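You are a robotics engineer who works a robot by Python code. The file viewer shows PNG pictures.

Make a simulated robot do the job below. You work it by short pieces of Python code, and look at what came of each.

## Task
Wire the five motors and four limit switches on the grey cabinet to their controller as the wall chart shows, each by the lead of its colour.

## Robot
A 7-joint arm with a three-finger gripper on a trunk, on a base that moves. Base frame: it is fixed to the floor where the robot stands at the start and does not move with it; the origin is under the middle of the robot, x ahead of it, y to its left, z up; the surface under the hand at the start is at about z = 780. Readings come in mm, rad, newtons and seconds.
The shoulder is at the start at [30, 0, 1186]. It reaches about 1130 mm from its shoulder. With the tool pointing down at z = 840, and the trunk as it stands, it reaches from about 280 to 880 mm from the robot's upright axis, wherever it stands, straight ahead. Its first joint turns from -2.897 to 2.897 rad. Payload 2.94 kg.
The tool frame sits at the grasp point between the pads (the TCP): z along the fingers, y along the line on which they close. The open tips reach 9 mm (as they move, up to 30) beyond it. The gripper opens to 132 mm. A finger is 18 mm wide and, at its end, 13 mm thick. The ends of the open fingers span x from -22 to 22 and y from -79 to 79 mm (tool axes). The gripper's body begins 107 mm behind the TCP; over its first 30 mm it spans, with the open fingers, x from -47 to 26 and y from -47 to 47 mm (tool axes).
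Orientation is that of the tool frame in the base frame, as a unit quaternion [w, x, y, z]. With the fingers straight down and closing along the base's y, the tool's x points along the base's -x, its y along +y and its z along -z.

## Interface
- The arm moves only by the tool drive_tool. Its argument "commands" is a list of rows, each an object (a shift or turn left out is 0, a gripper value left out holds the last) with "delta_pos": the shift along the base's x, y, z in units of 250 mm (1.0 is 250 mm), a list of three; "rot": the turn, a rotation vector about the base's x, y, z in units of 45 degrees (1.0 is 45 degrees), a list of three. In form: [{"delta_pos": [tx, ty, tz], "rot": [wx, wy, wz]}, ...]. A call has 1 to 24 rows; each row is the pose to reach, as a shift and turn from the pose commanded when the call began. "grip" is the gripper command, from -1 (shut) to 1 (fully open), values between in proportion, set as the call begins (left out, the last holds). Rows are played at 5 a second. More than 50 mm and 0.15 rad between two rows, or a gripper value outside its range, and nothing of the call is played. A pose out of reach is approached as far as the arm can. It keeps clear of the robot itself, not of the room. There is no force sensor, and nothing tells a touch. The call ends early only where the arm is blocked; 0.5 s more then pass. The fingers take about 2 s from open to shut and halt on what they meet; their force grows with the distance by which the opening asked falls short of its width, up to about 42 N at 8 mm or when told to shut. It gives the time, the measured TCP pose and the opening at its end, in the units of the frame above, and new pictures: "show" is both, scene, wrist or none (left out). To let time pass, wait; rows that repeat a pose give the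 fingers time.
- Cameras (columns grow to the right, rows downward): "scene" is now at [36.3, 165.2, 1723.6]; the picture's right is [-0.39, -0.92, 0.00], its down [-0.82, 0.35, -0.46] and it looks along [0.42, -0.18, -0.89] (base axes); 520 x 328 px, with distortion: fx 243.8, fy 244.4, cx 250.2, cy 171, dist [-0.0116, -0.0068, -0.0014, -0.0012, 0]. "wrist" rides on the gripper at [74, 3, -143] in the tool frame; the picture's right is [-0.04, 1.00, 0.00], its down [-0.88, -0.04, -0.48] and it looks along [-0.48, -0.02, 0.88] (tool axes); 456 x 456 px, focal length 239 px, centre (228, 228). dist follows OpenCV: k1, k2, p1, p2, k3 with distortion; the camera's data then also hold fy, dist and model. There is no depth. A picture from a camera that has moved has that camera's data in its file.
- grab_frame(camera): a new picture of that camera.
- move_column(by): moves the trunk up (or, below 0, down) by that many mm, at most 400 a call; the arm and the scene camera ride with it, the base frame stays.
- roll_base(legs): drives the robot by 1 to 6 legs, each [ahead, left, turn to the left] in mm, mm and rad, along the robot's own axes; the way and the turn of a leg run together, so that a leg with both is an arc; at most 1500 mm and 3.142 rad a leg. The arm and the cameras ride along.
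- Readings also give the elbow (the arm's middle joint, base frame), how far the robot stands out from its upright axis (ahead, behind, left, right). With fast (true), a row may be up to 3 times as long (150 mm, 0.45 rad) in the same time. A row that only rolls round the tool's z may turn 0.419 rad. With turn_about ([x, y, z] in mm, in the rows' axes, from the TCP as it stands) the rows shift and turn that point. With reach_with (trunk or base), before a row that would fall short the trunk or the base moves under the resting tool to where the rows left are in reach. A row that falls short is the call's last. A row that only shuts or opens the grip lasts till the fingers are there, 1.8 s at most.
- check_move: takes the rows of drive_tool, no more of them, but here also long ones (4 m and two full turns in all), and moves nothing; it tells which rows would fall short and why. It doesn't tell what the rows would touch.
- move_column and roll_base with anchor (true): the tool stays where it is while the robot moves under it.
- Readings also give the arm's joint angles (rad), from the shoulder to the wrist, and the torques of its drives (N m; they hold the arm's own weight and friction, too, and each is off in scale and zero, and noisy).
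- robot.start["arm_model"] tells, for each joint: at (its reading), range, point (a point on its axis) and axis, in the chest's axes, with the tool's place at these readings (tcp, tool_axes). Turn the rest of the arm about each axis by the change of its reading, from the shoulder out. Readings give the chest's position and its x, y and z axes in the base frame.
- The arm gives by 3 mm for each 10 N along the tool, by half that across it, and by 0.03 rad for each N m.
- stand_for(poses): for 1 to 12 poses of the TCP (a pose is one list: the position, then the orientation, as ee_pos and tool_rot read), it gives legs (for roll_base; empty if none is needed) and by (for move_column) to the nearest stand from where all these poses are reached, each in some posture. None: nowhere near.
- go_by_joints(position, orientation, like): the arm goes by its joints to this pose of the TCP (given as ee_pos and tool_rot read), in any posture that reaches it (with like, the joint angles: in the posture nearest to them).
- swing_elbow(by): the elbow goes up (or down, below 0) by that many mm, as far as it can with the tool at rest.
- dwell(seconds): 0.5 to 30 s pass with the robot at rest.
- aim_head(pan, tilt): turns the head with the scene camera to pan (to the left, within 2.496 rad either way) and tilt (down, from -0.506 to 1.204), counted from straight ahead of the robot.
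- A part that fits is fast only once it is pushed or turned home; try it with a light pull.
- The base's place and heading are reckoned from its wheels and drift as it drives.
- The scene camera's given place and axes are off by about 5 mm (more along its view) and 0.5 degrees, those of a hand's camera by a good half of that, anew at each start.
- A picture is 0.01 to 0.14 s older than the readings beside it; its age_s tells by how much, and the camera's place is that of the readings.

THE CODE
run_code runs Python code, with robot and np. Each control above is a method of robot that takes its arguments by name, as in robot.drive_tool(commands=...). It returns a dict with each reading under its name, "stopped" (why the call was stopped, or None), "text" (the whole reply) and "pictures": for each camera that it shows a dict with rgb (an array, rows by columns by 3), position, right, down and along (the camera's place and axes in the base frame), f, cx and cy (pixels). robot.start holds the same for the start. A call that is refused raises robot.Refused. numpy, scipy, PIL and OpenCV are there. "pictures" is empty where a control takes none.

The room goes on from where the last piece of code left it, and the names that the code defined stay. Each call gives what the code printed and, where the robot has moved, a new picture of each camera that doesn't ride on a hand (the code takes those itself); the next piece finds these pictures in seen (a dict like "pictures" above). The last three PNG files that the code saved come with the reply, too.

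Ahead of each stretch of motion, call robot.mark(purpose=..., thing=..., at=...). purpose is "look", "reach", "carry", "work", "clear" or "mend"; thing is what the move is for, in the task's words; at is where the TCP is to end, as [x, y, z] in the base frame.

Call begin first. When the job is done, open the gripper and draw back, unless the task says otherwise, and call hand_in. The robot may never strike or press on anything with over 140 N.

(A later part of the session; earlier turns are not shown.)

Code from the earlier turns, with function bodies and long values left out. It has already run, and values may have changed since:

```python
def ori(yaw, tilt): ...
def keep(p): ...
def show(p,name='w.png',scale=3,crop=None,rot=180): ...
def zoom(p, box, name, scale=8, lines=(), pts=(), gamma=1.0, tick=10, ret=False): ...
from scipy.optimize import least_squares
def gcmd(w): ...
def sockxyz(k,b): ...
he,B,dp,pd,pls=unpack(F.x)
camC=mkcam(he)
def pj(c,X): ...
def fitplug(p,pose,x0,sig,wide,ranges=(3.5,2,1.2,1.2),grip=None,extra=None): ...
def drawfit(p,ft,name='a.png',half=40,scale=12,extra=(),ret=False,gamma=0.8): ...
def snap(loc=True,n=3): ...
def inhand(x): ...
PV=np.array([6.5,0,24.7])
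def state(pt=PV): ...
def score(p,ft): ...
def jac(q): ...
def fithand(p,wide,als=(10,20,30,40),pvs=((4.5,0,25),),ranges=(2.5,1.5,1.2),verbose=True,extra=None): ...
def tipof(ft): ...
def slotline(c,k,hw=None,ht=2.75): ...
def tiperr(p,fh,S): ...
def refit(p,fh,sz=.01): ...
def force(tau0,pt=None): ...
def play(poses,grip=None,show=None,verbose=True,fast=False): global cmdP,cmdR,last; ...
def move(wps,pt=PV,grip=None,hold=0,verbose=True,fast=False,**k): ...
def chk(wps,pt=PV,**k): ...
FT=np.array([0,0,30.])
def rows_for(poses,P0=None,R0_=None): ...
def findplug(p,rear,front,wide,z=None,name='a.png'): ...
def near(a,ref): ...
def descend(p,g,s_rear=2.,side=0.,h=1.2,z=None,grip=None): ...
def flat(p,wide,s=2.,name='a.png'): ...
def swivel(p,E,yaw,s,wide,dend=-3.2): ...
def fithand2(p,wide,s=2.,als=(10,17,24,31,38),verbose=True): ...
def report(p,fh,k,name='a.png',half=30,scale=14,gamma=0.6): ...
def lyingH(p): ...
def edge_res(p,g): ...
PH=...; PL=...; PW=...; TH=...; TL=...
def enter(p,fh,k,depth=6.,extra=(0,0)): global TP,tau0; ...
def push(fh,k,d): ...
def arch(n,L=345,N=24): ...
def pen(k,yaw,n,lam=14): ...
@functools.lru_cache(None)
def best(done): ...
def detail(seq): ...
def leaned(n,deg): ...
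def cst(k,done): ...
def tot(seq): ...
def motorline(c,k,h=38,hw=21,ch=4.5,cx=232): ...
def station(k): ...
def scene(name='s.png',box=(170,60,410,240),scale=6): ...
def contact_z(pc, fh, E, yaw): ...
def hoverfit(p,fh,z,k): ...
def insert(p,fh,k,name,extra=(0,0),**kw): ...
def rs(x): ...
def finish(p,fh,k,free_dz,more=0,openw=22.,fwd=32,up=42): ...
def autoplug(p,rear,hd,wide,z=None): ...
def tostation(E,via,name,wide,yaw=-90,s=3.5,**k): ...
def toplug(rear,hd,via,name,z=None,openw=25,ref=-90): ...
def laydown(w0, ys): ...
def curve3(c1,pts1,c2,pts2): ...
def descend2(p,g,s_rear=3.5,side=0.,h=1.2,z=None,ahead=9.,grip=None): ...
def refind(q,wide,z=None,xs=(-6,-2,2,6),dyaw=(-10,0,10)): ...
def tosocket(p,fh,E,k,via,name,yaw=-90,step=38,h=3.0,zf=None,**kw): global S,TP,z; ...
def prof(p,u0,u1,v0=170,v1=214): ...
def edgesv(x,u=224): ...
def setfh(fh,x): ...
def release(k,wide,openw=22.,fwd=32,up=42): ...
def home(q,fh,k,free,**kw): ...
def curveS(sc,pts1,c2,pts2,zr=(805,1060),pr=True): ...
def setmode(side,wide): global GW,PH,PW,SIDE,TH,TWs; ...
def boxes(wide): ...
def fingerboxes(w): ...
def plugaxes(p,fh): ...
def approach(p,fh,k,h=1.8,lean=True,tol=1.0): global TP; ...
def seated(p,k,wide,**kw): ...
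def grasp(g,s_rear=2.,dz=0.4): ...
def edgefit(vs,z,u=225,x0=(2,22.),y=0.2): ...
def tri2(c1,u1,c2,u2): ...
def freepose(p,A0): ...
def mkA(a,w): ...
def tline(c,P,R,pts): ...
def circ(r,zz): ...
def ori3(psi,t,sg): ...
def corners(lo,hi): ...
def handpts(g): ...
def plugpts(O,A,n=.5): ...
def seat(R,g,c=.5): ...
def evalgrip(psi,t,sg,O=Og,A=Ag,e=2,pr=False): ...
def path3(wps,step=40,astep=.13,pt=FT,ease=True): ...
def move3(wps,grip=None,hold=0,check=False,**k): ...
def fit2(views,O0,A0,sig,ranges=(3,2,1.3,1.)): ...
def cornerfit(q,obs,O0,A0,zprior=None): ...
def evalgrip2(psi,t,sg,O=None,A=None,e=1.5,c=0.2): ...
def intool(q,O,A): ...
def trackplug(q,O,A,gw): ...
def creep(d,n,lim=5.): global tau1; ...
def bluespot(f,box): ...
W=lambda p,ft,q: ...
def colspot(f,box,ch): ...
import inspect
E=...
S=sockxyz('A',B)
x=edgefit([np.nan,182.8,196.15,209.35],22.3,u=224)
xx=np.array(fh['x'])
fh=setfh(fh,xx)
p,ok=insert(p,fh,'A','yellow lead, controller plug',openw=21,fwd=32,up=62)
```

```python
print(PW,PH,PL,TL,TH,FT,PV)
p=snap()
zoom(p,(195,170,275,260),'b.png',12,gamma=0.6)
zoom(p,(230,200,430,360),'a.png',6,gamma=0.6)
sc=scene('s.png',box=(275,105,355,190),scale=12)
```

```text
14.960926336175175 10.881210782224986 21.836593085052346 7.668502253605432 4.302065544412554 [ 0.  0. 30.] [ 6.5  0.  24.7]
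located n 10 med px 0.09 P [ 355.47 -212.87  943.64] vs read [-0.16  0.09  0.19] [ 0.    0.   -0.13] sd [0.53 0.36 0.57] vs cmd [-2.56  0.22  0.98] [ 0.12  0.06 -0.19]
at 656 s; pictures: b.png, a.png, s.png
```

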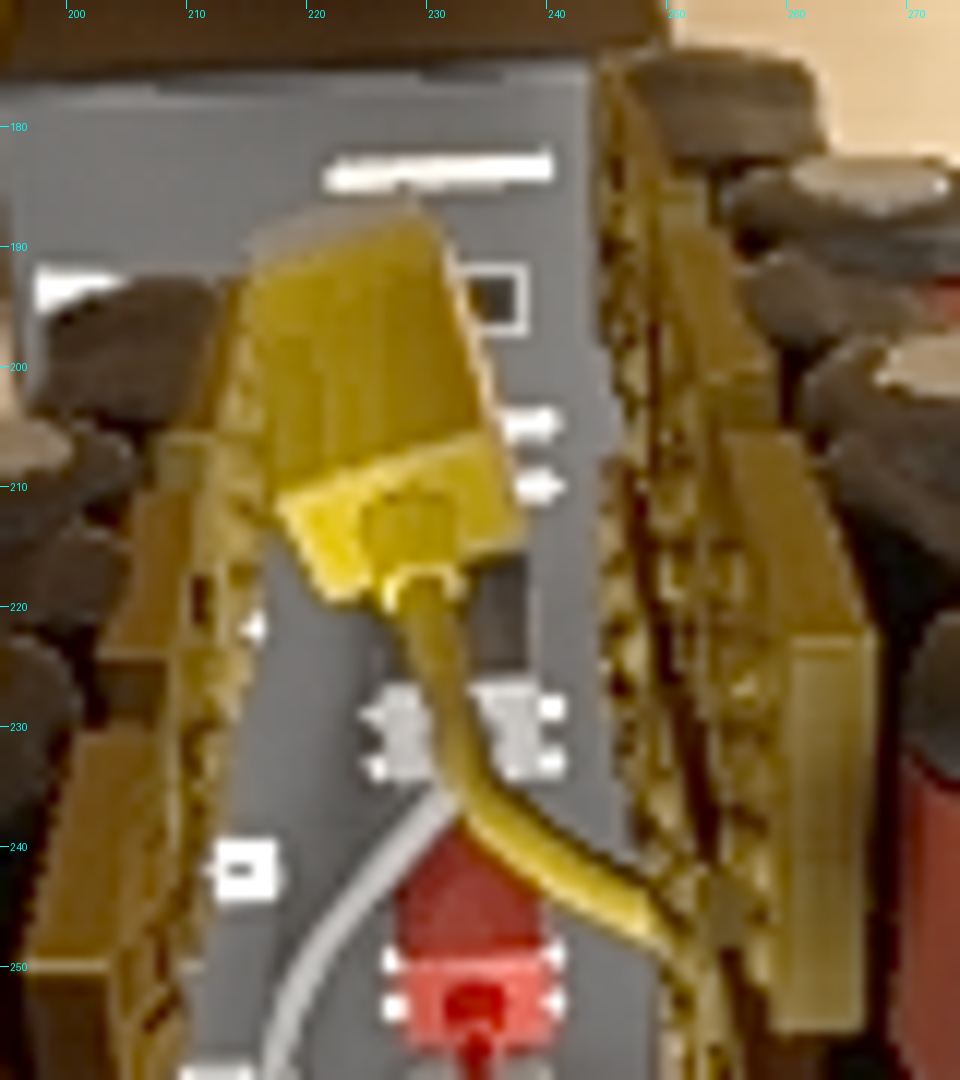

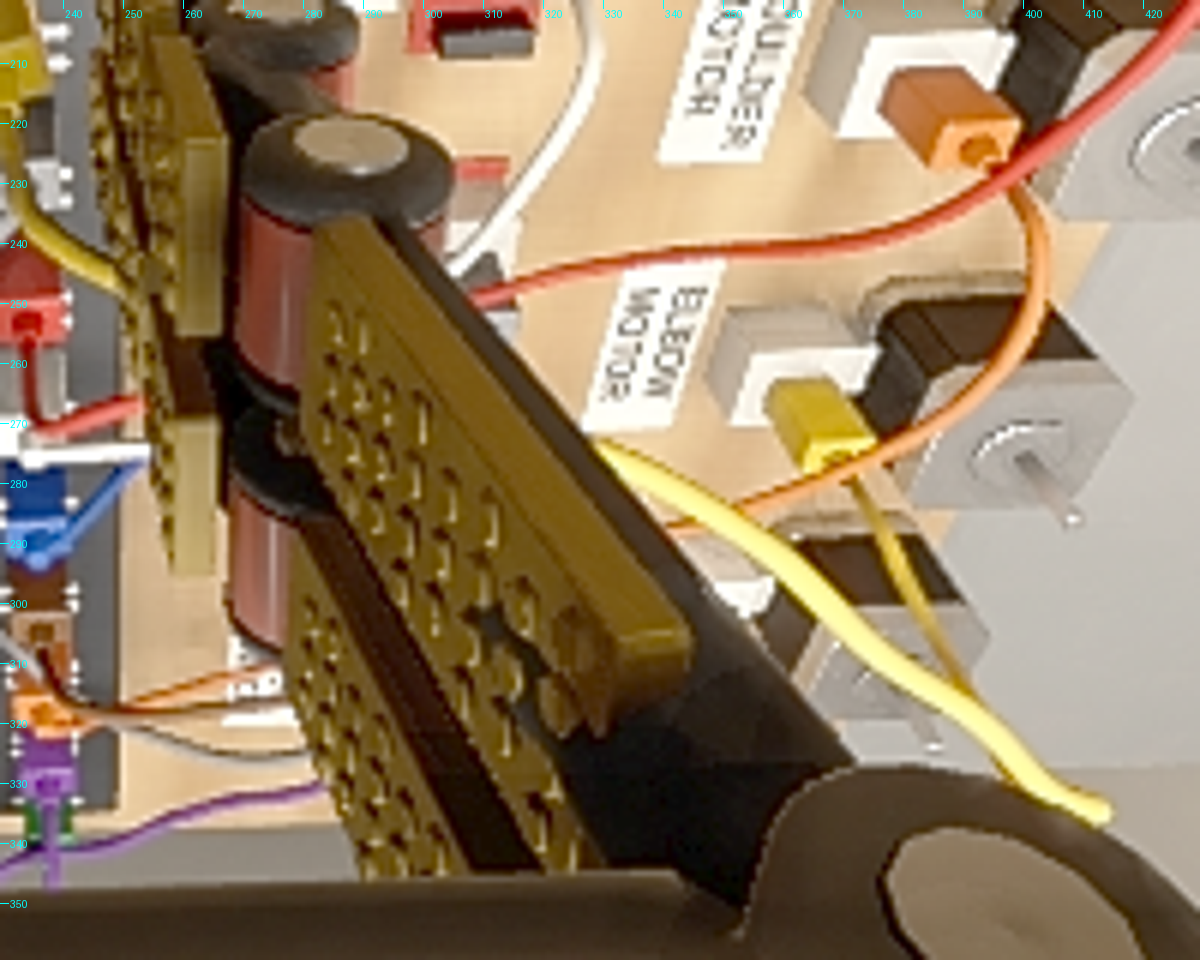

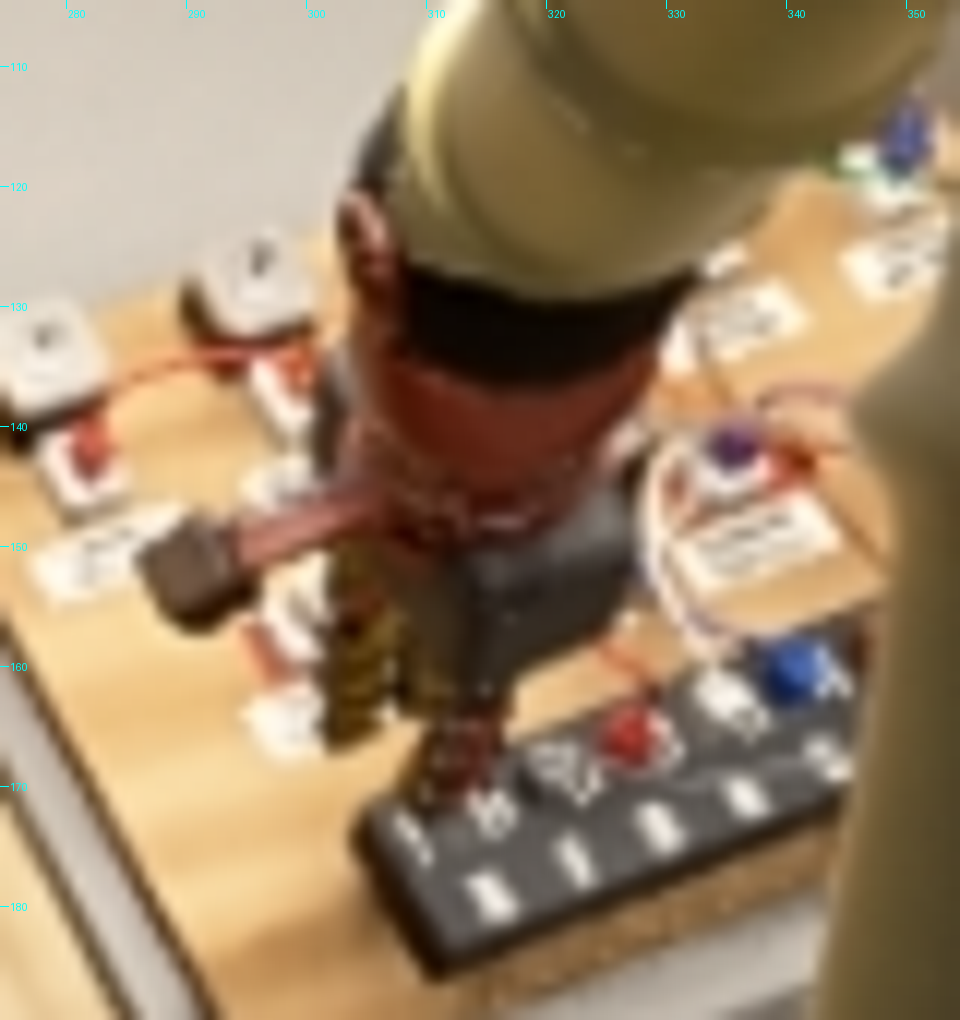

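```python
p=snap(n=6)
zoom(p,(228,222,272,272),'b.png',24,gamma=0.75)
# pose of the hanging plug in the tool frame from its corners
cs={(PL,1,1):(215.7,192.4),(PL,-1,1):(230.0,187.2),(0,1,1):(217.6,211.3),(0,-1,1):(235.5,205.4),(0,1,-1):(221.6,219.5),(0,-1,-1):(238.4,214.6)}
O_,A_=inhand([3,0,22,.15,0,0]);print(A_)
for sg in (1,-1):
    P3=np.array([(a,sg*b*PW/2,c*PH/2) for a,b,c in cs]);U=np.array(list(cs.values()))
    f=least_squares(lambda y:(pj(camC,P3@inhand(y)[1].T+inhand(y)[0])-U).ravel(),[-2,0,22,.3,0,0])
    print(sg,f.x[:3],np.degrees(f.x[3:]),np.abs(f.fun).max())
    if np.abs(f.fun).max()<1.5: x6=f.x
gh=fitplug(p,inhand,x6,np.array([2,2,4,.15,.15,.15]),True,ranges=(1.5,1.2,1.),grip=24)
print(gh['x'][:3],np.degrees(gh['x'][3:]),gh['sd'],gh['rms']);print(gh['A'],tipof(gh));drawfit(p,gh,'a.png',half=35,scale=13,gamma=.6)
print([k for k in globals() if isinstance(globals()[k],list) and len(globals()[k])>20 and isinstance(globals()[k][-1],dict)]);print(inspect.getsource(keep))
```

```text
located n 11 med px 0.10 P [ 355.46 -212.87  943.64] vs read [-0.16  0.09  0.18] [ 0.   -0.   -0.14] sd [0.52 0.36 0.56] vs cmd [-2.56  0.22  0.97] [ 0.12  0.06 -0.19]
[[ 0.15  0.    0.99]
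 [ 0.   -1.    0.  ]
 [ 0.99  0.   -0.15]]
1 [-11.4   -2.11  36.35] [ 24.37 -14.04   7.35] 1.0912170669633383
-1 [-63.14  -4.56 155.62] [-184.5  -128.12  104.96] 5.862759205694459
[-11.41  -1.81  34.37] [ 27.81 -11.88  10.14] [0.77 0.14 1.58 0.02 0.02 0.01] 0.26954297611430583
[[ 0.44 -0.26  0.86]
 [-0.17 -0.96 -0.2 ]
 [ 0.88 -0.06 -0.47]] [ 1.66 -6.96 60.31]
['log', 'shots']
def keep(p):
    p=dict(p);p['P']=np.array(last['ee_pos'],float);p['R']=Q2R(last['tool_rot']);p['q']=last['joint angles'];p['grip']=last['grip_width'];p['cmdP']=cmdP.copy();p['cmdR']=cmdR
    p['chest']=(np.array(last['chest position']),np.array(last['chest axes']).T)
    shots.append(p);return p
at 656 s; pictures: b.png, a.png
```

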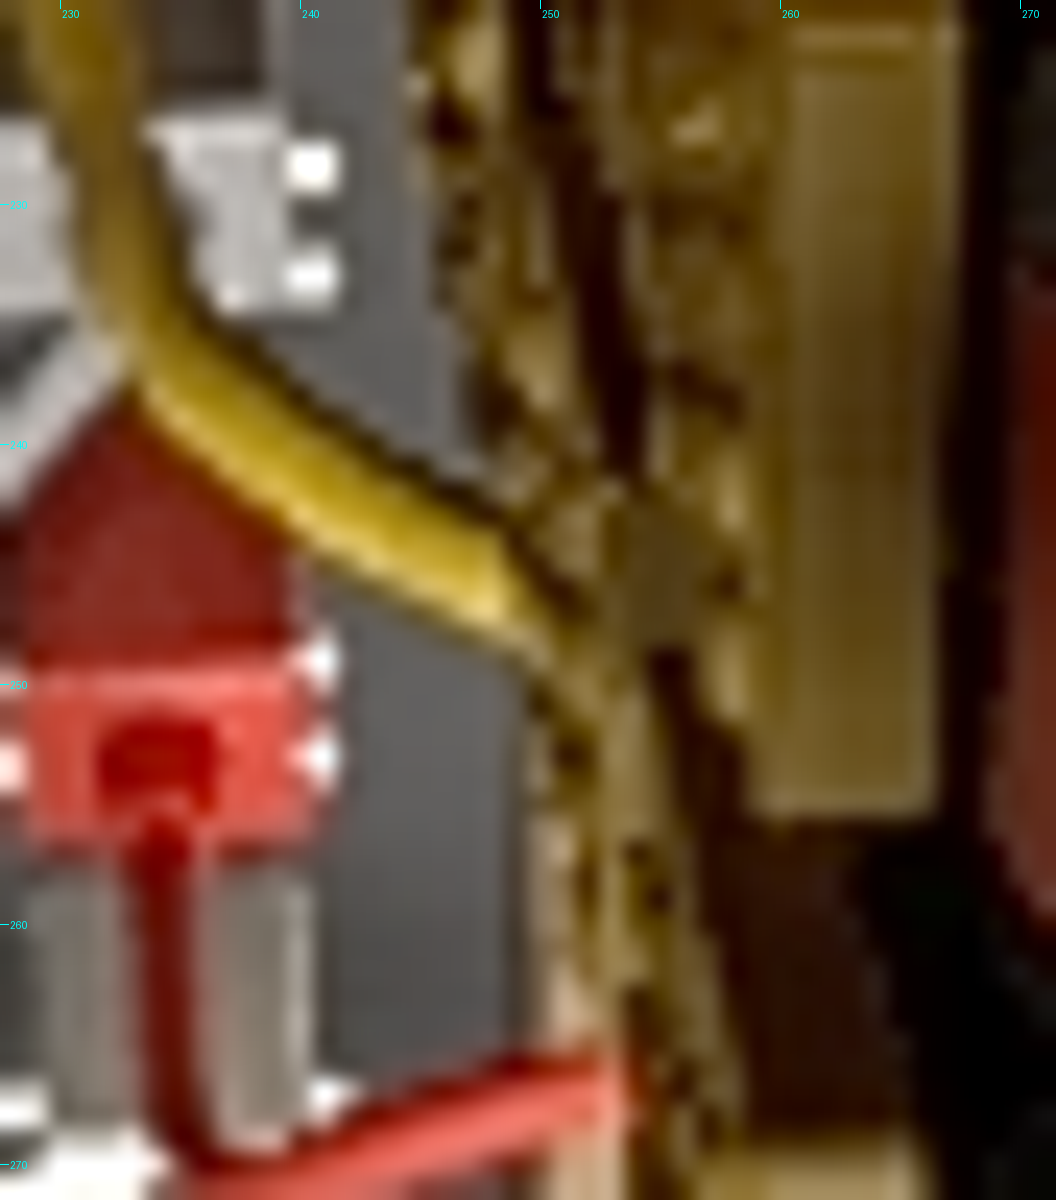

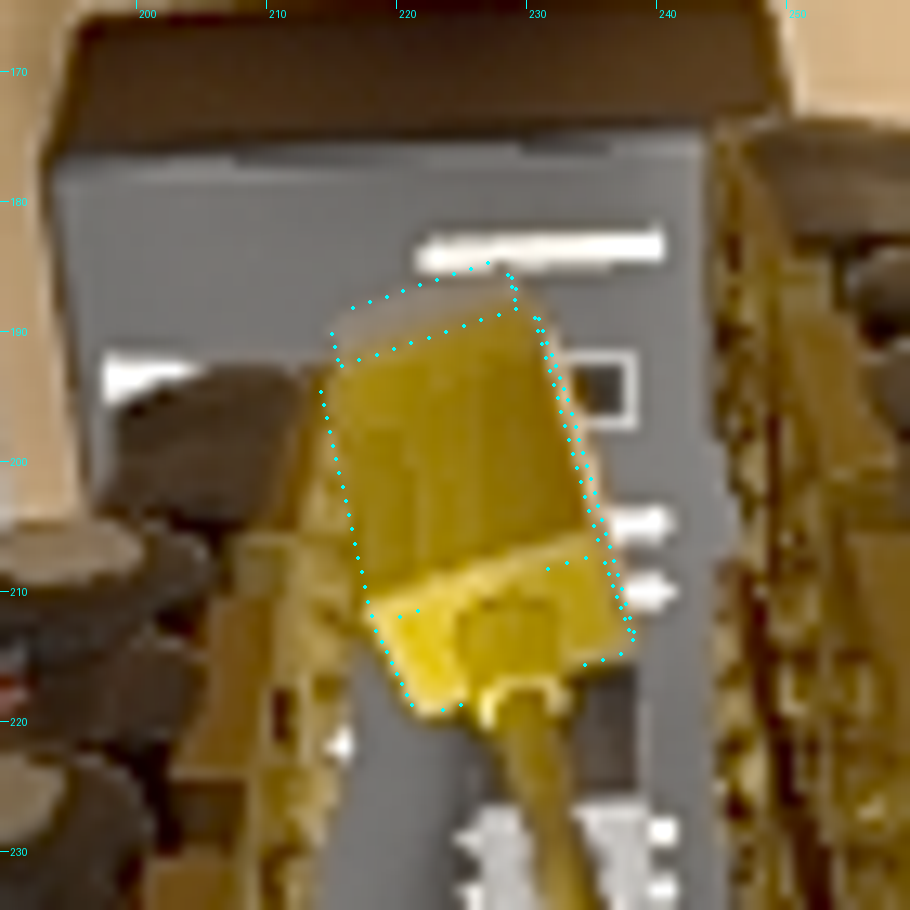

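```python
S=sockxyz('A',B)
TPd=np.array([2.,-3.,58.5]);w0=state(TPd);print(w0)
wp=[(S[0]+1,S[1]+4,S[2]+26,-90,17),(S[0]+1,S[1],S[2]+12,-90,21)]
robot.mark(purpose='mend',thing='yellow lead, controller plug',at=list(S+[0,0,12]-ori(-90,21).apply(TPd)))
move(wp,pt=TPd,step=9,grip=gcmd(30))
p=snap(n=4);show(p);zoom(p,(195,165,275,260),'b.png',12,gamma=0.6)
```

```text
[ 355.03 -219.25  884.46  -89.9     8.  ]
t 657.7 pos [357.6, -231.7, 905.9] err [-3.07  1.05  1.29] rot [-0.17  0.36  0.18] grip 30.1 q [0.394, -0.143, 1.065, 1.866, -1.04, 0.396, 2.15] trunk -271.0
located n 11 med px 0.13 P [ 358.52 -232.78  906.78] vs read [ 0.06 -1.22  0.66] [ 0.04  0.02 -0.05] sd [0.24 0.23 0.33] vs cmd [-2.15 -0.03  2.17] [-0.11  0.35  0.15]
at 658 s; pictures: scene, w.png, b.png
```

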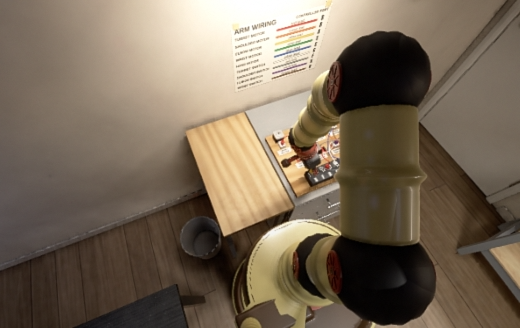

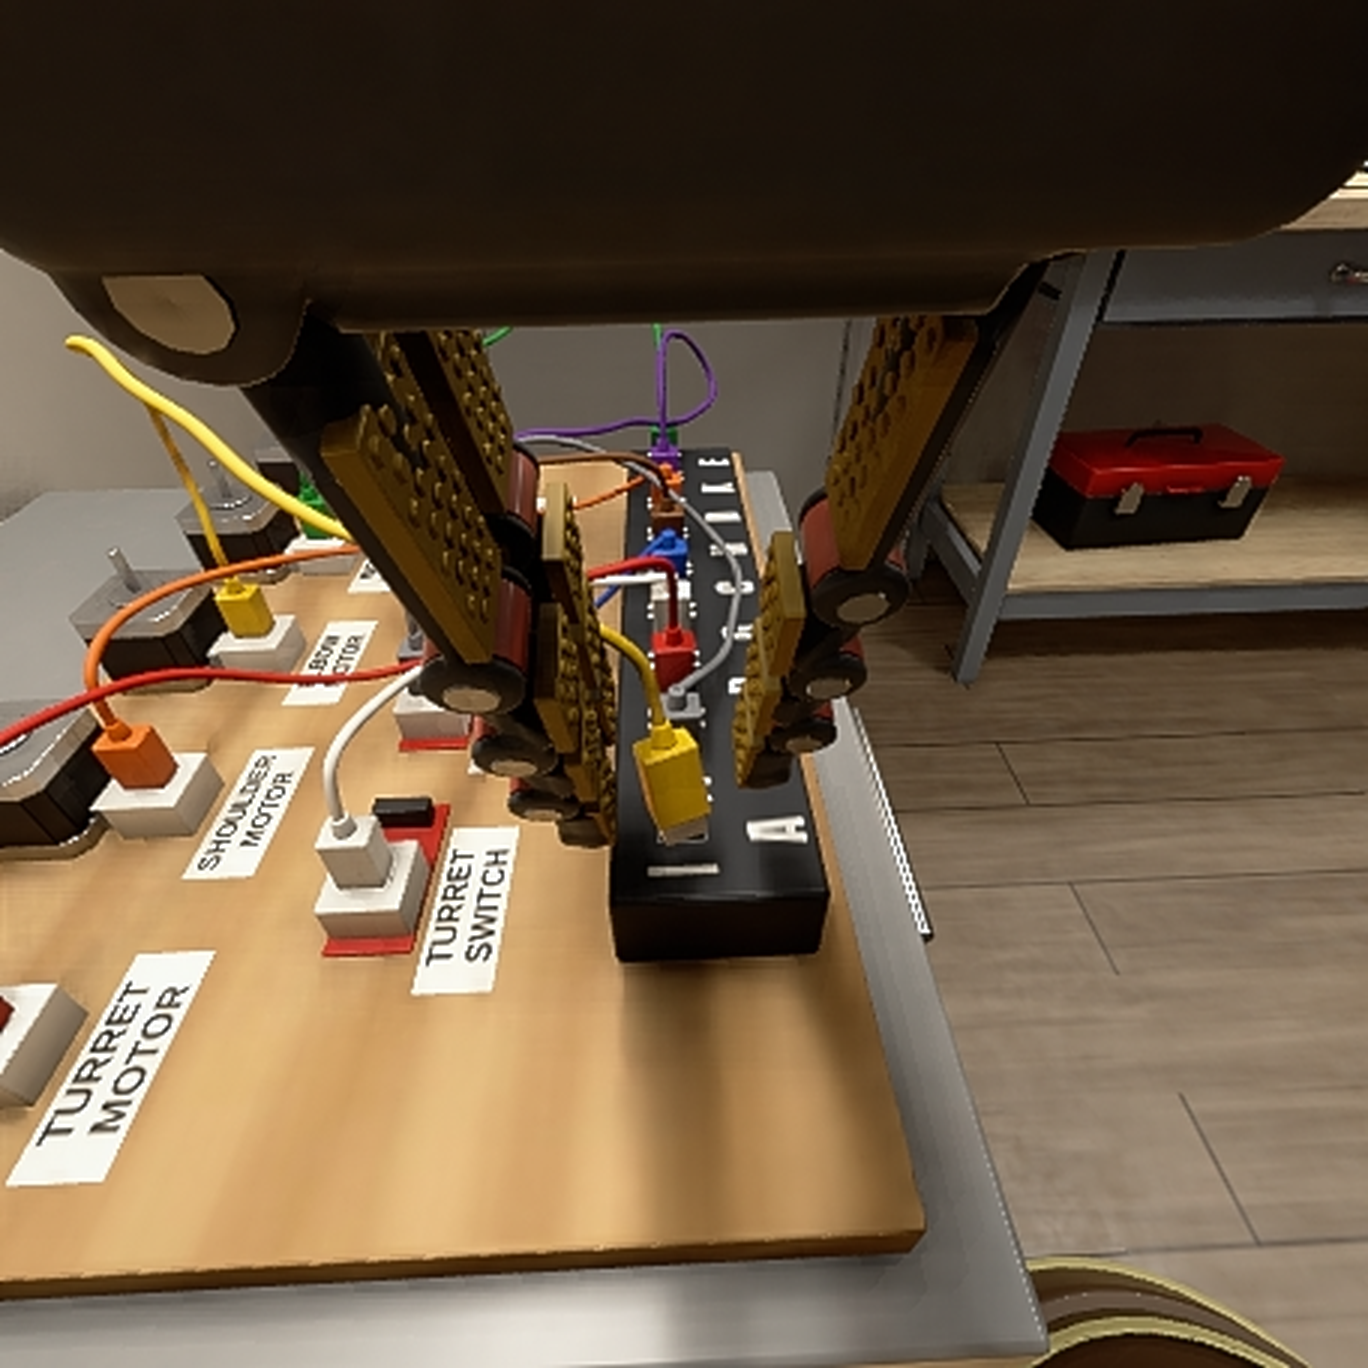

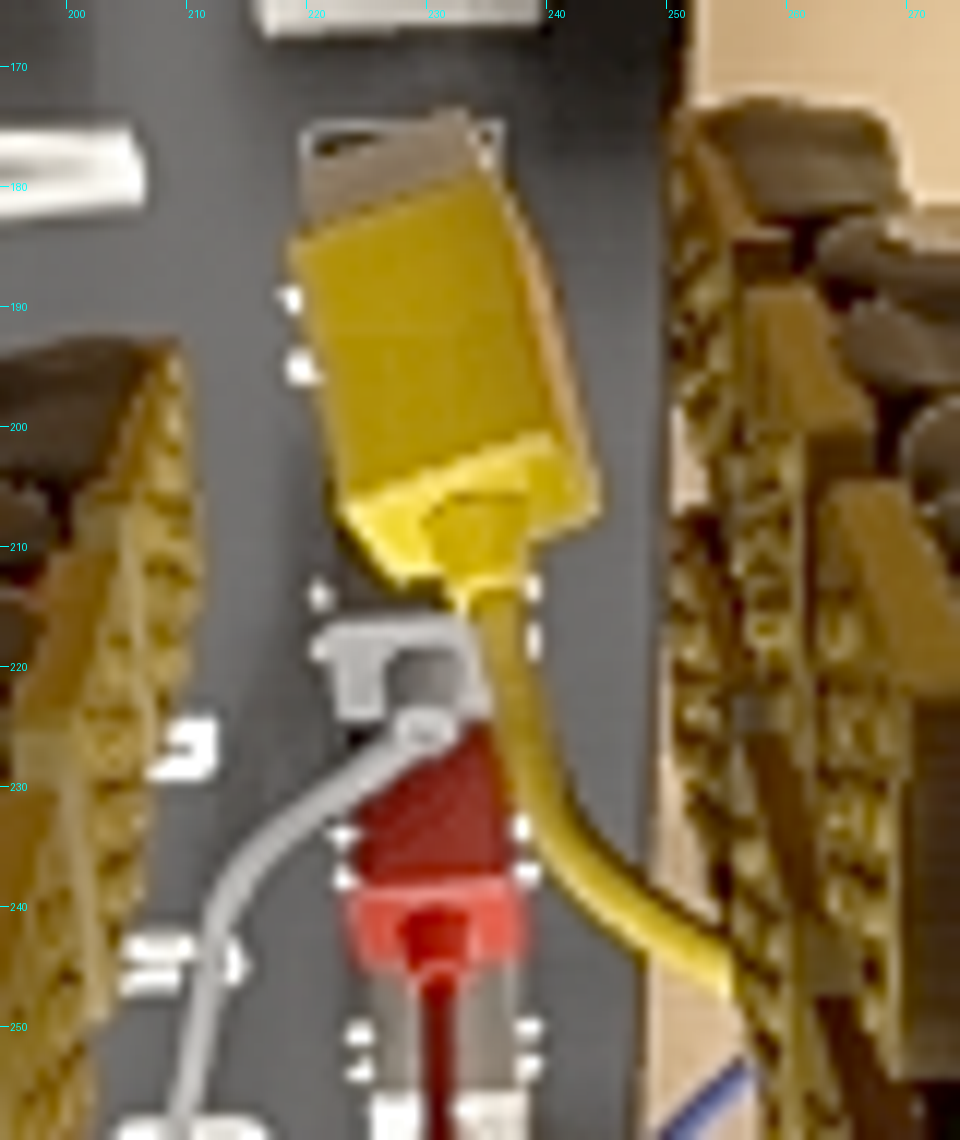

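```python
def hang(p,cs=None,x0=None,name='a.png'):
    if cs:
        P3=np.array([(a,b*PW/2,c*PH/2) for a,b,c in cs]);U=np.array(list(cs.values()))
        f=least_squares(lambda y:(pj(camC,P3@inhand(y)[1].T+inhand(y)[0])-U).ravel(),[-2,0,26,.4,0,0]);x0=f.x
        print('corners',f.x[:3],np.degrees(f.x[3:]),np.abs(f.fun).max())
    g=fitplug(p,inhand,x0,np.array([2,2,4,.15,.15,.15]),True,ranges=(1.5,1.2,1.),grip=30)
    print('rear',g['x'][:3],np.degrees(g['x'][3:]),'sd',g['sd'][:3],'rms %.2f'%g['rms'],'tip',tipof(g));report(p,g,'A',name,half=35,scale=13);return g
gh=hang(p,{(PL,1,1):(218.8,184.6),(PL,-1,1):(235.0,178.6),(0,1,1):(222.9,206.6),(0,-1,1):(240.5,200.4),(0,1,-1):(227.3,213.3),(0,-1,-1):(244.3,206.6)})
zoom(p,(235,205,285,265),'b.png',20,gamma=0.7)
```

```text
corners [-5.32  2.54 34.06] [ 35.05 -17.84   8.73] 0.5442342111070104
rear [-3.62  2.99 27.8 ] [ 39.53 -15.46   9.97] sd [0.62 0.13 1.31] rms 0.16 tip [14.35 -2.06 50.65]
A tip err [-0.52 14.2  17.1 ] axis tilt [-10.17  16.54] yaw 17.9
at 658 s; pictures: a.png, b.png
```

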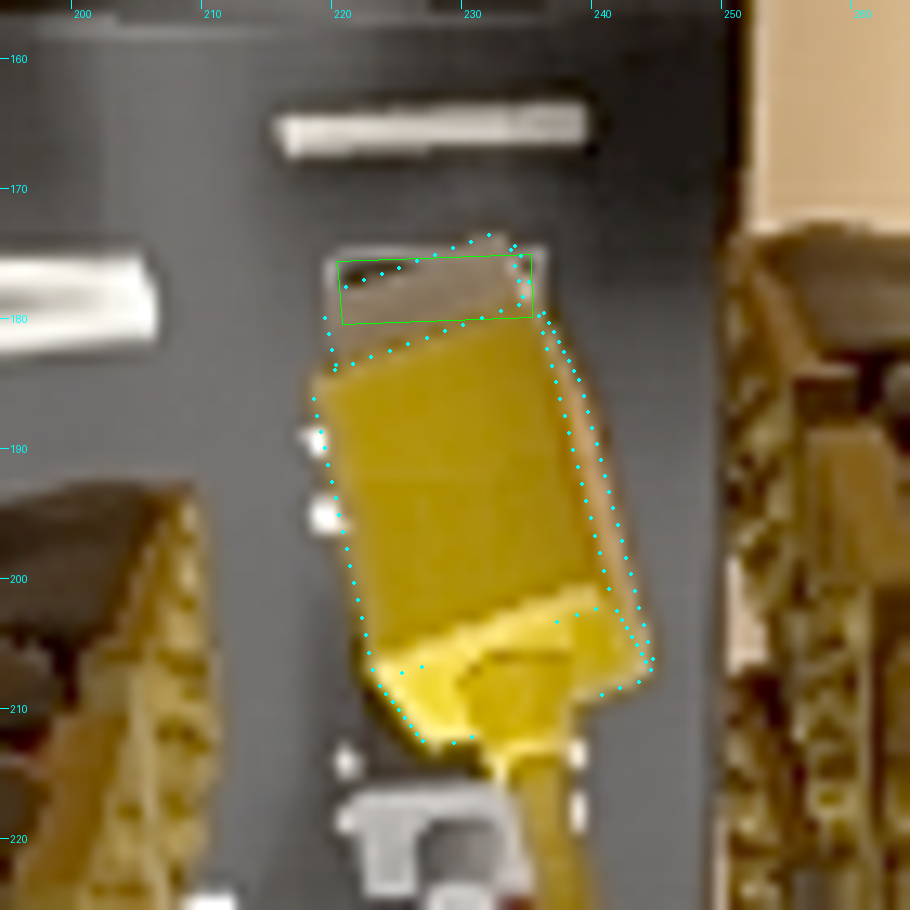

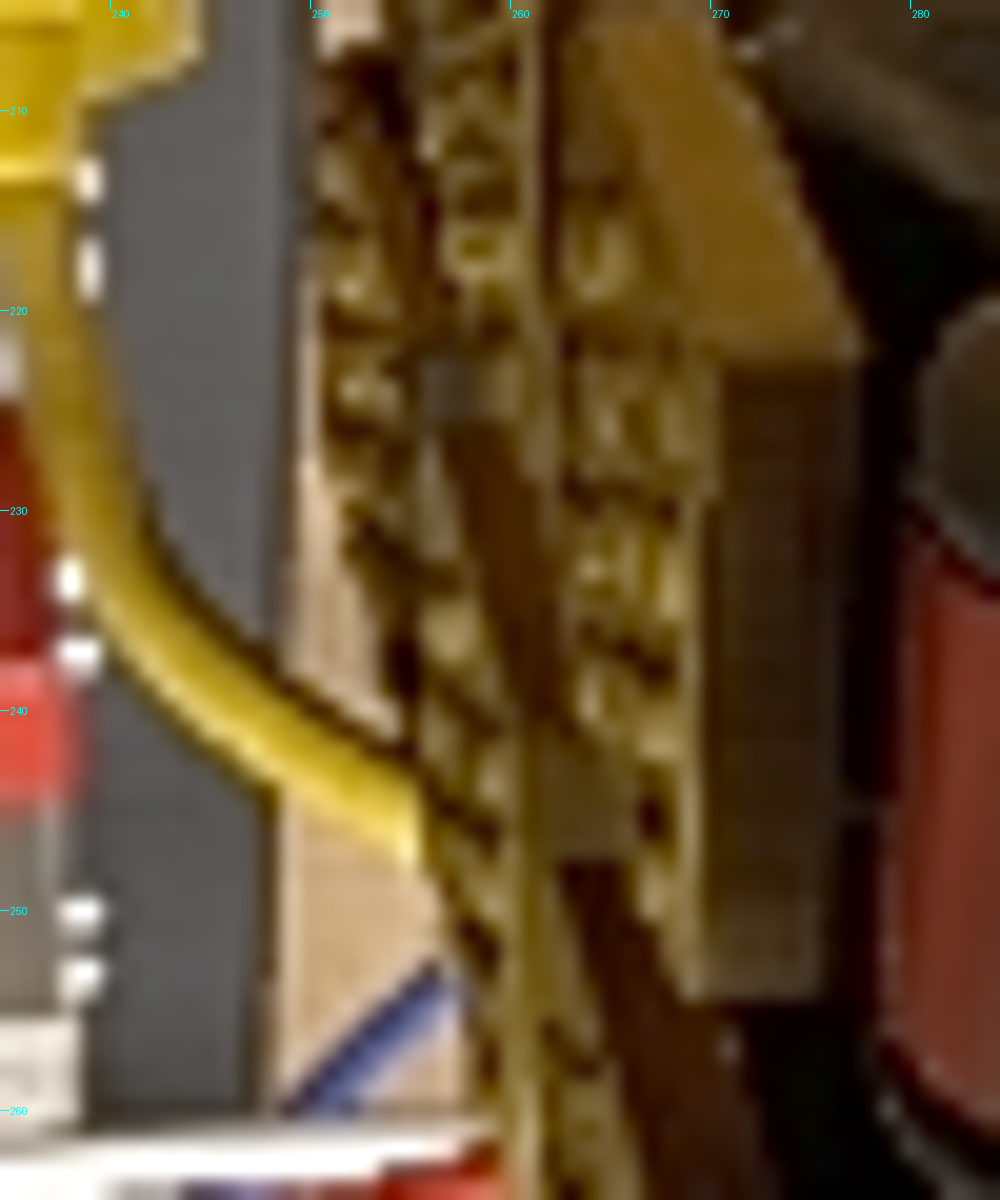

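```python
HK=np.array([-22.,16.,0.]);w0=state(HK);print(w0)
wp=[w0+[0,2,2,0,23]]
if chk(wp,HK,step=9,astep=.06):
    robot.mark(purpose='mend',thing='yellow lead, controller plug',at=list(wp[0][:3]-ori(-90,44).apply(HK)))
    move(wp,pt=HK,step=9,astep=.06)
    p=snap(n=4);show(p);zoom(p,(195,150,275,260),'b.png',11,gamma=0.6)
```

```text
[ 376.67 -253.29  912.5   -90.     21.  ]
8 rows: every row is in reach
t 660.7 pos [359.1, -235.3, 898.5] err [-1.57  0.16 -0.71] rot [-0.1  -0.02 -0.26] grip 30.1 q [0.15, -0.29, 1.452, 1.651, -1.381, 0.777, 2.679] trunk -271.0
located n 9 med px 0.13 P [ 359.01 -234.95  901.02] vs read [0.53 0.22 1.44] [-0.02 -0.01 -0.02] sd [0.22 0.31 0.25] vs cmd [-1.66  0.52  1.8 ] [-0.11 -0.12 -0.28]
at 661 s; pictures: scene, w.png, b.png
```

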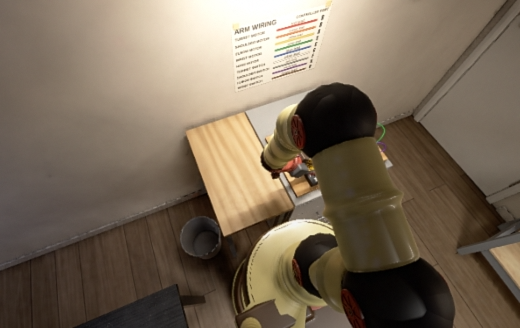

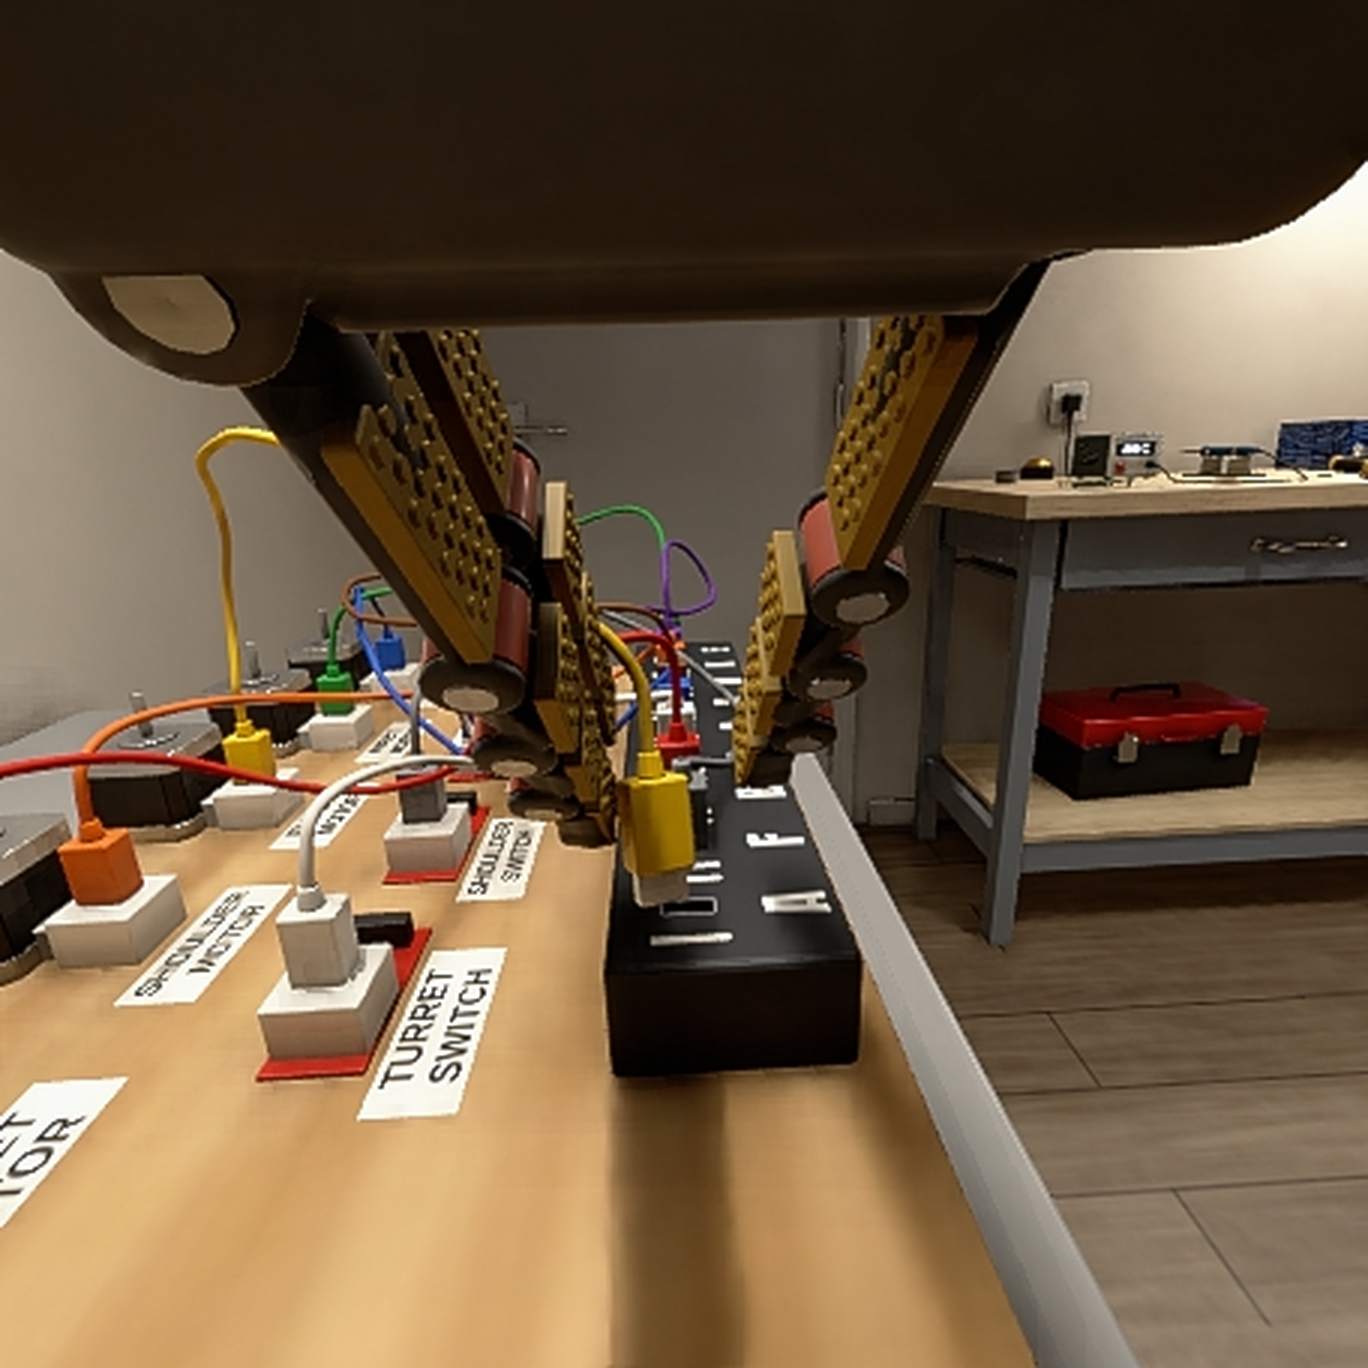

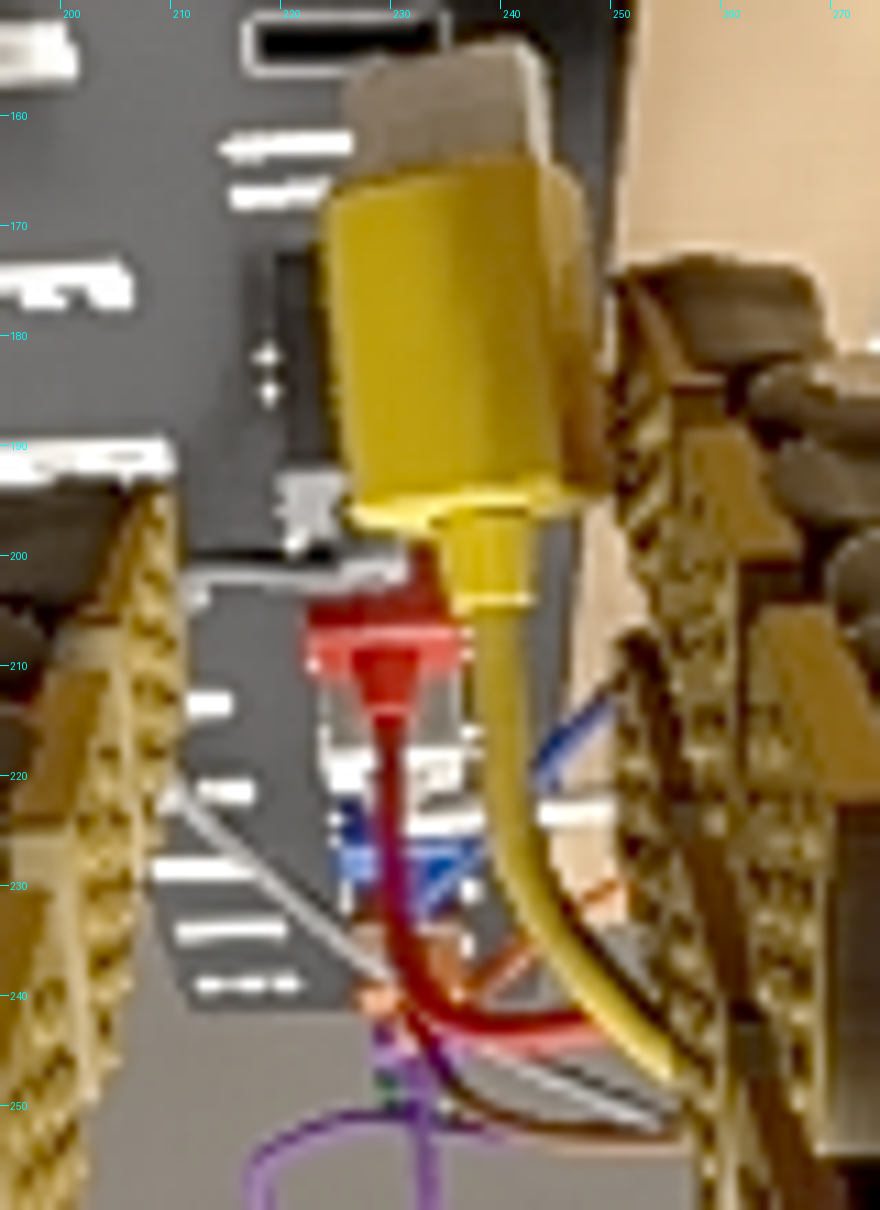

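```python
gh=hang(p,{(PL,1,1):(224.3,167.3),(PL,-1,1):(243.0,164.0),(0,1,1):(226.5,195.6),(0,-1,1):(245.0,193.0),(0,-1,-1):(249.5,194.6),(PL,-1,-1):(247.3,166.8)})
for b_ in (1,-1):
    print([np.round(gh['O']+gh['A']@np.array([a,b_*PW/2,c*PH/2]),1) for a,c in ((0,1),(0,-1),(PL,-1),(PL,1))])
```

```text
corners [ 4.86  6.22 32.97] [ 61.88 -21.37   2.24] 0.17211895438975944
rear [ 8.03  6.13 21.59] [ 67.52 -21.65   3.43] sd [0.3  0.14 0.99] rms 0.25 tip [35.12  4.4  33.16]
A tip err [ 6.86 19.01 15.49] axis tilt [-3.13 22.15] yaw 20.9
[array([ 8.4, -2.8, 19.3]), array([ 4.7,  1.2, 28.7]), array([24.7, -0.1, 37.2]), array([28.5, -4.1, 27.8])]
[array([11.4, 11.1, 14.5]), array([ 7.6, 15.1, 23.9]), array([27.7, 13.8, 32.5]), array([31.4,  9.8, 23.1])]
at 661 s; pictures: a.png
```

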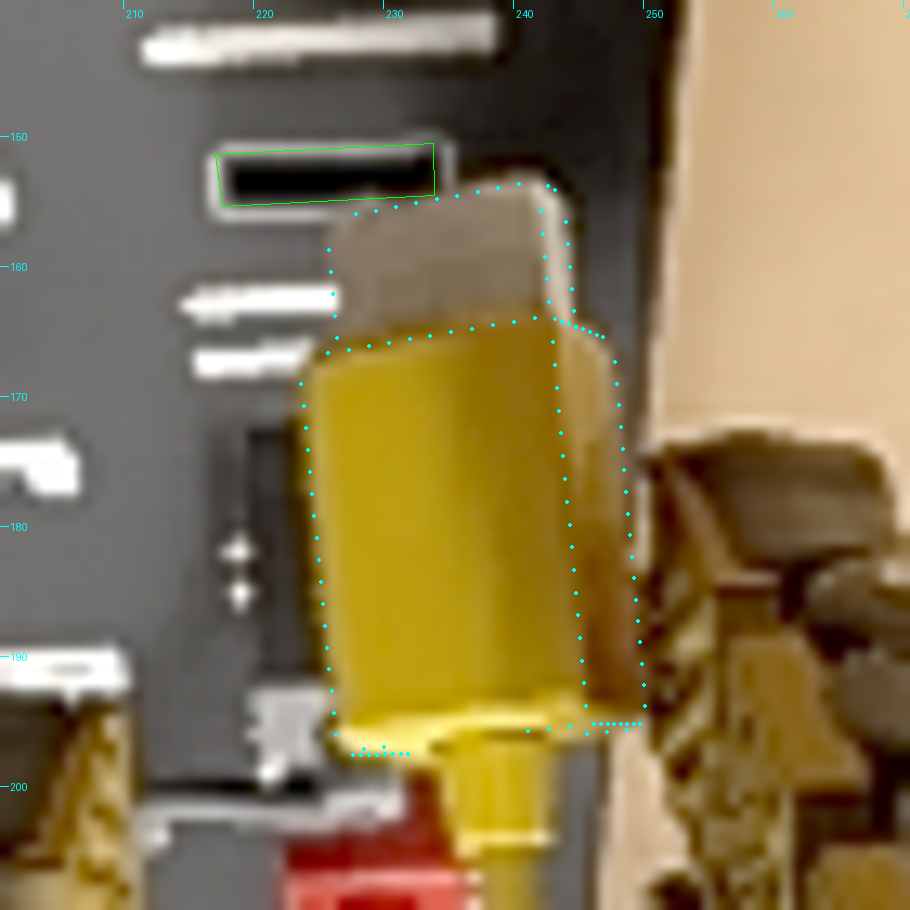

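```python
w0=state(HK)
move([w0+[0,0,0,0,-8]],pt=HK,step=9,astep=.05,grip=gcmd(22))
p=snap(n=4);zoom(p,(195,150,275,260),'b.png',11,gamma=0.6)
x0=np.array(gh['x']);x0[:3]=[4,2,24];x0[3]=np.radians(58)
best=None
for dx in (-2,0,2):
    for dy in (-1.5,0,1.5):
        g_=fitplug(p,inhand,x0+[dx,dy,0,0,0,0],np.array([3,2,4,.15,.15,.15]),True,ranges=(3,2,1.2,1.),grip=24);s_=np.sqrt(np.minimum(score(p,g_),.4)).sum()-g_['rms']
        if best is None or s_>best[0]: best=(s_,g_)
gh=hang(p,x0=best[1]['x'])
```

```text
t 662.2 pos [358.0, -232.7, 902.7] err [-2.67  0.79  1.13] rot [-0.18  0.28  0.08] grip 21.8 q [0.227, -0.295, 1.358, 1.717, -1.297, 0.641, 2.525] trunk -271.0
located n 8 med px 0.12 P [ 359.11 -233.78  904.55] vs read [ 1.1  -0.46  1.27] [-0.02  0.05 -0.02] sd [0.22 0.31 0.29] vs cmd [-1.55 -0.29  2.98] [-0.15  0.34  0.04]
rear [ 9.39  2.2  21.22] [ 60.13 -22.52   2.58] sd [0.35 0.13 1.05] rms 0.22 tip [34.82  0.9  36.13]
A tip err [ 3.05 24.87 17.55] axis tilt [-2.83 22.8 ] yaw 21.6
at 662 s; pictures: scene, b.png, a.png
```

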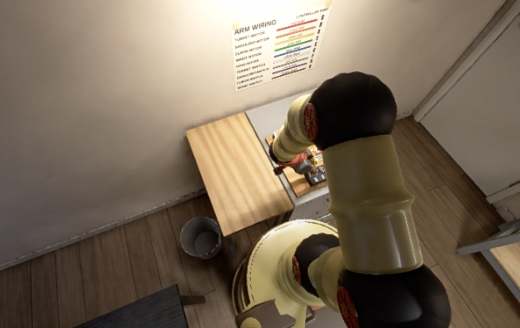

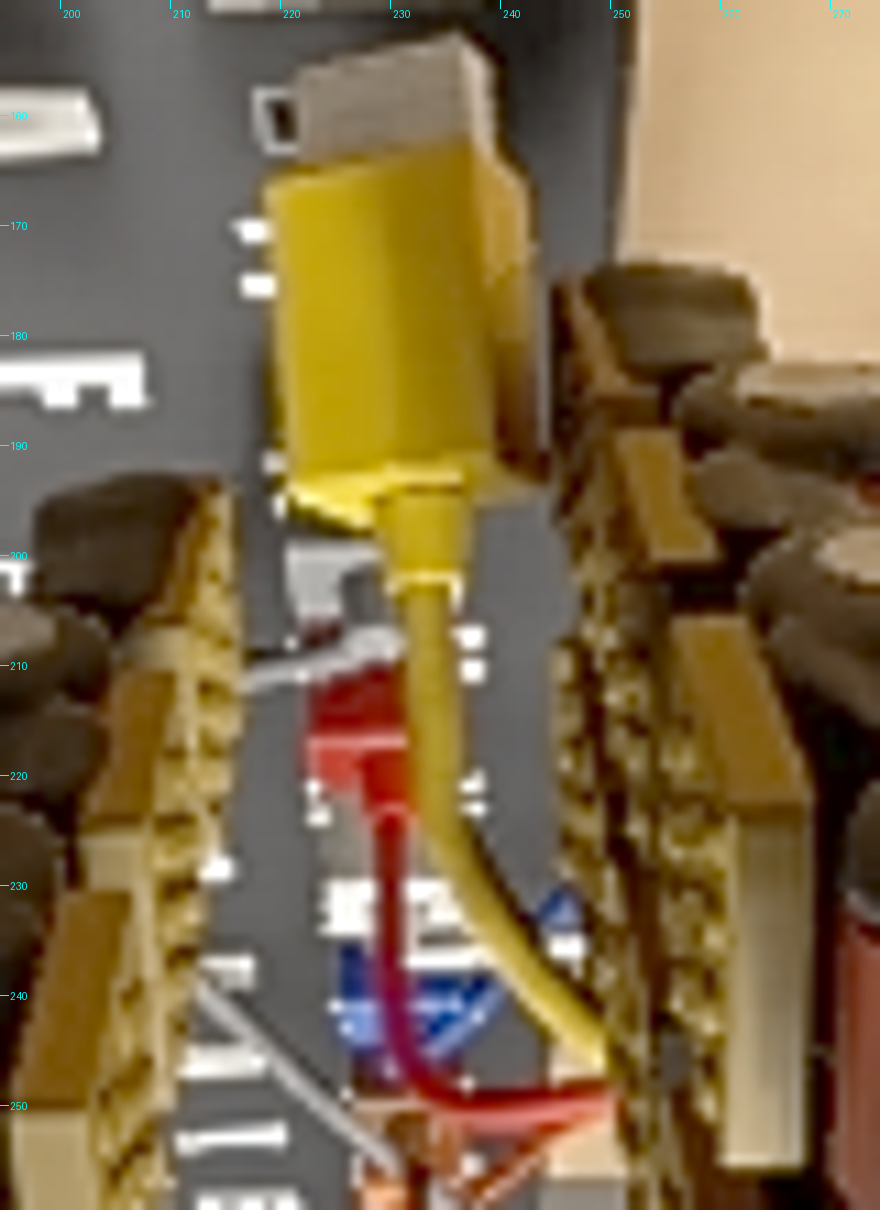

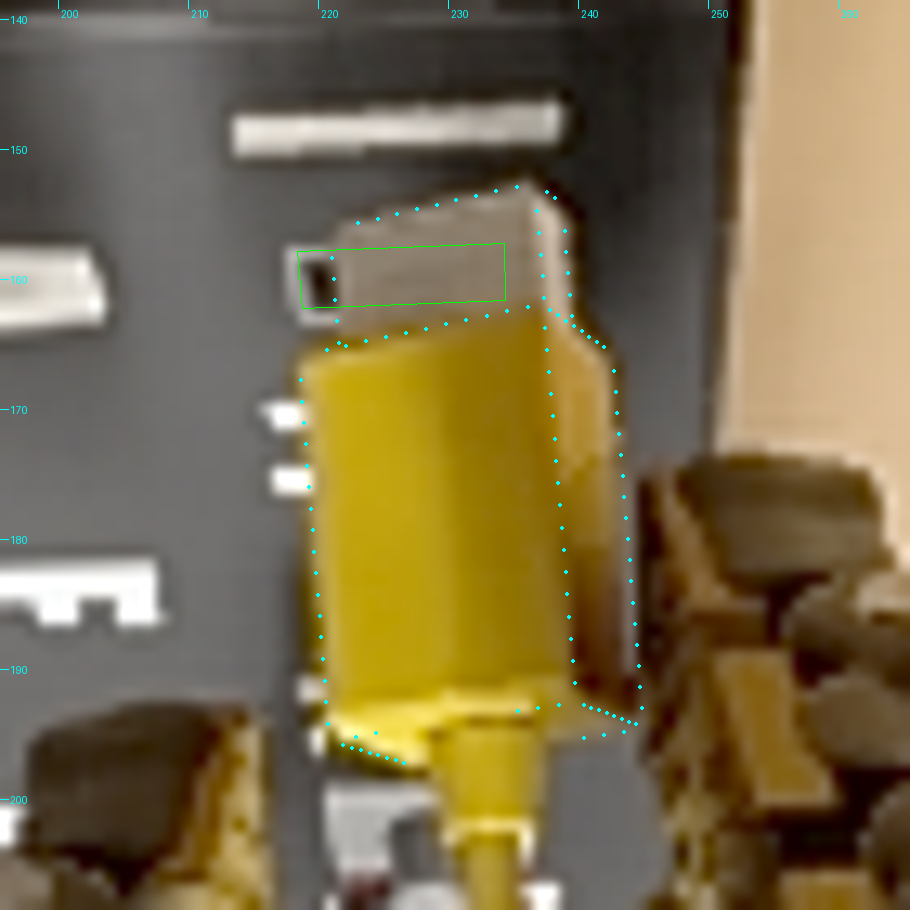

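```python
def refit(p,gh,dxs=(-6,-4,-2,0),das=(-10,0)):
    best=None
    for dx in dxs:
      for da in das:
        for dy in (-1.5,0):
            g_=fitplug(p,inhand,gh['x']+[dx,dy,-dx*.5,np.radians(da),0,0],np.array([3,2,4,.15,.15,.15]),True,ranges=(3,2,1.2,1.),grip=24);s_=np.sqrt(np.minimum(score(p,g_),.4)).sum()-g_['rms']
            if best is None or s_>best[0]: best=(s_,g_)
    return hang(p,x0=best[1]['x'])
w0=state(HK)
move([w0+[0,0,0,0,-9]],pt=HK,step=9,astep=.05)
p=snap(n=4);zoom(p,(195,150,275,260),'b.png',11,gamma=0.6);gh=refit(p,gh)
```

```text
t 663.5 pos [359.3, -232.0, 906.2] err [-1.37 -0.31  1.69] rot [-0.07  0.14  0.22] grip 21.8 q [0.325, -0.244, 1.218, 1.792, -1.157, 0.49, 2.314] trunk -271.0
located n 9 med px 0.11 P [ 359.31 -232.02  906.49] vs read [-0.   -0.16  0.27] [ 0.02  0.07 -0.07] sd [0.24 0.25 0.31] vs cmd [-1.36 -0.33  1.98] [-0.05  0.17  0.18]
rear [ 6.14  2.95 25.96] [ 49.63 -12.29  -0.2 ] sd [0.46 0.12 1.24] rms 0.15 tip [28.63  3.06 45.06]
A tip err [ 5.52 24.84 16.05] axis tilt [-0.03 22.02] yaw 11.3
at 664 s; pictures: scene, b.png, a.png
```

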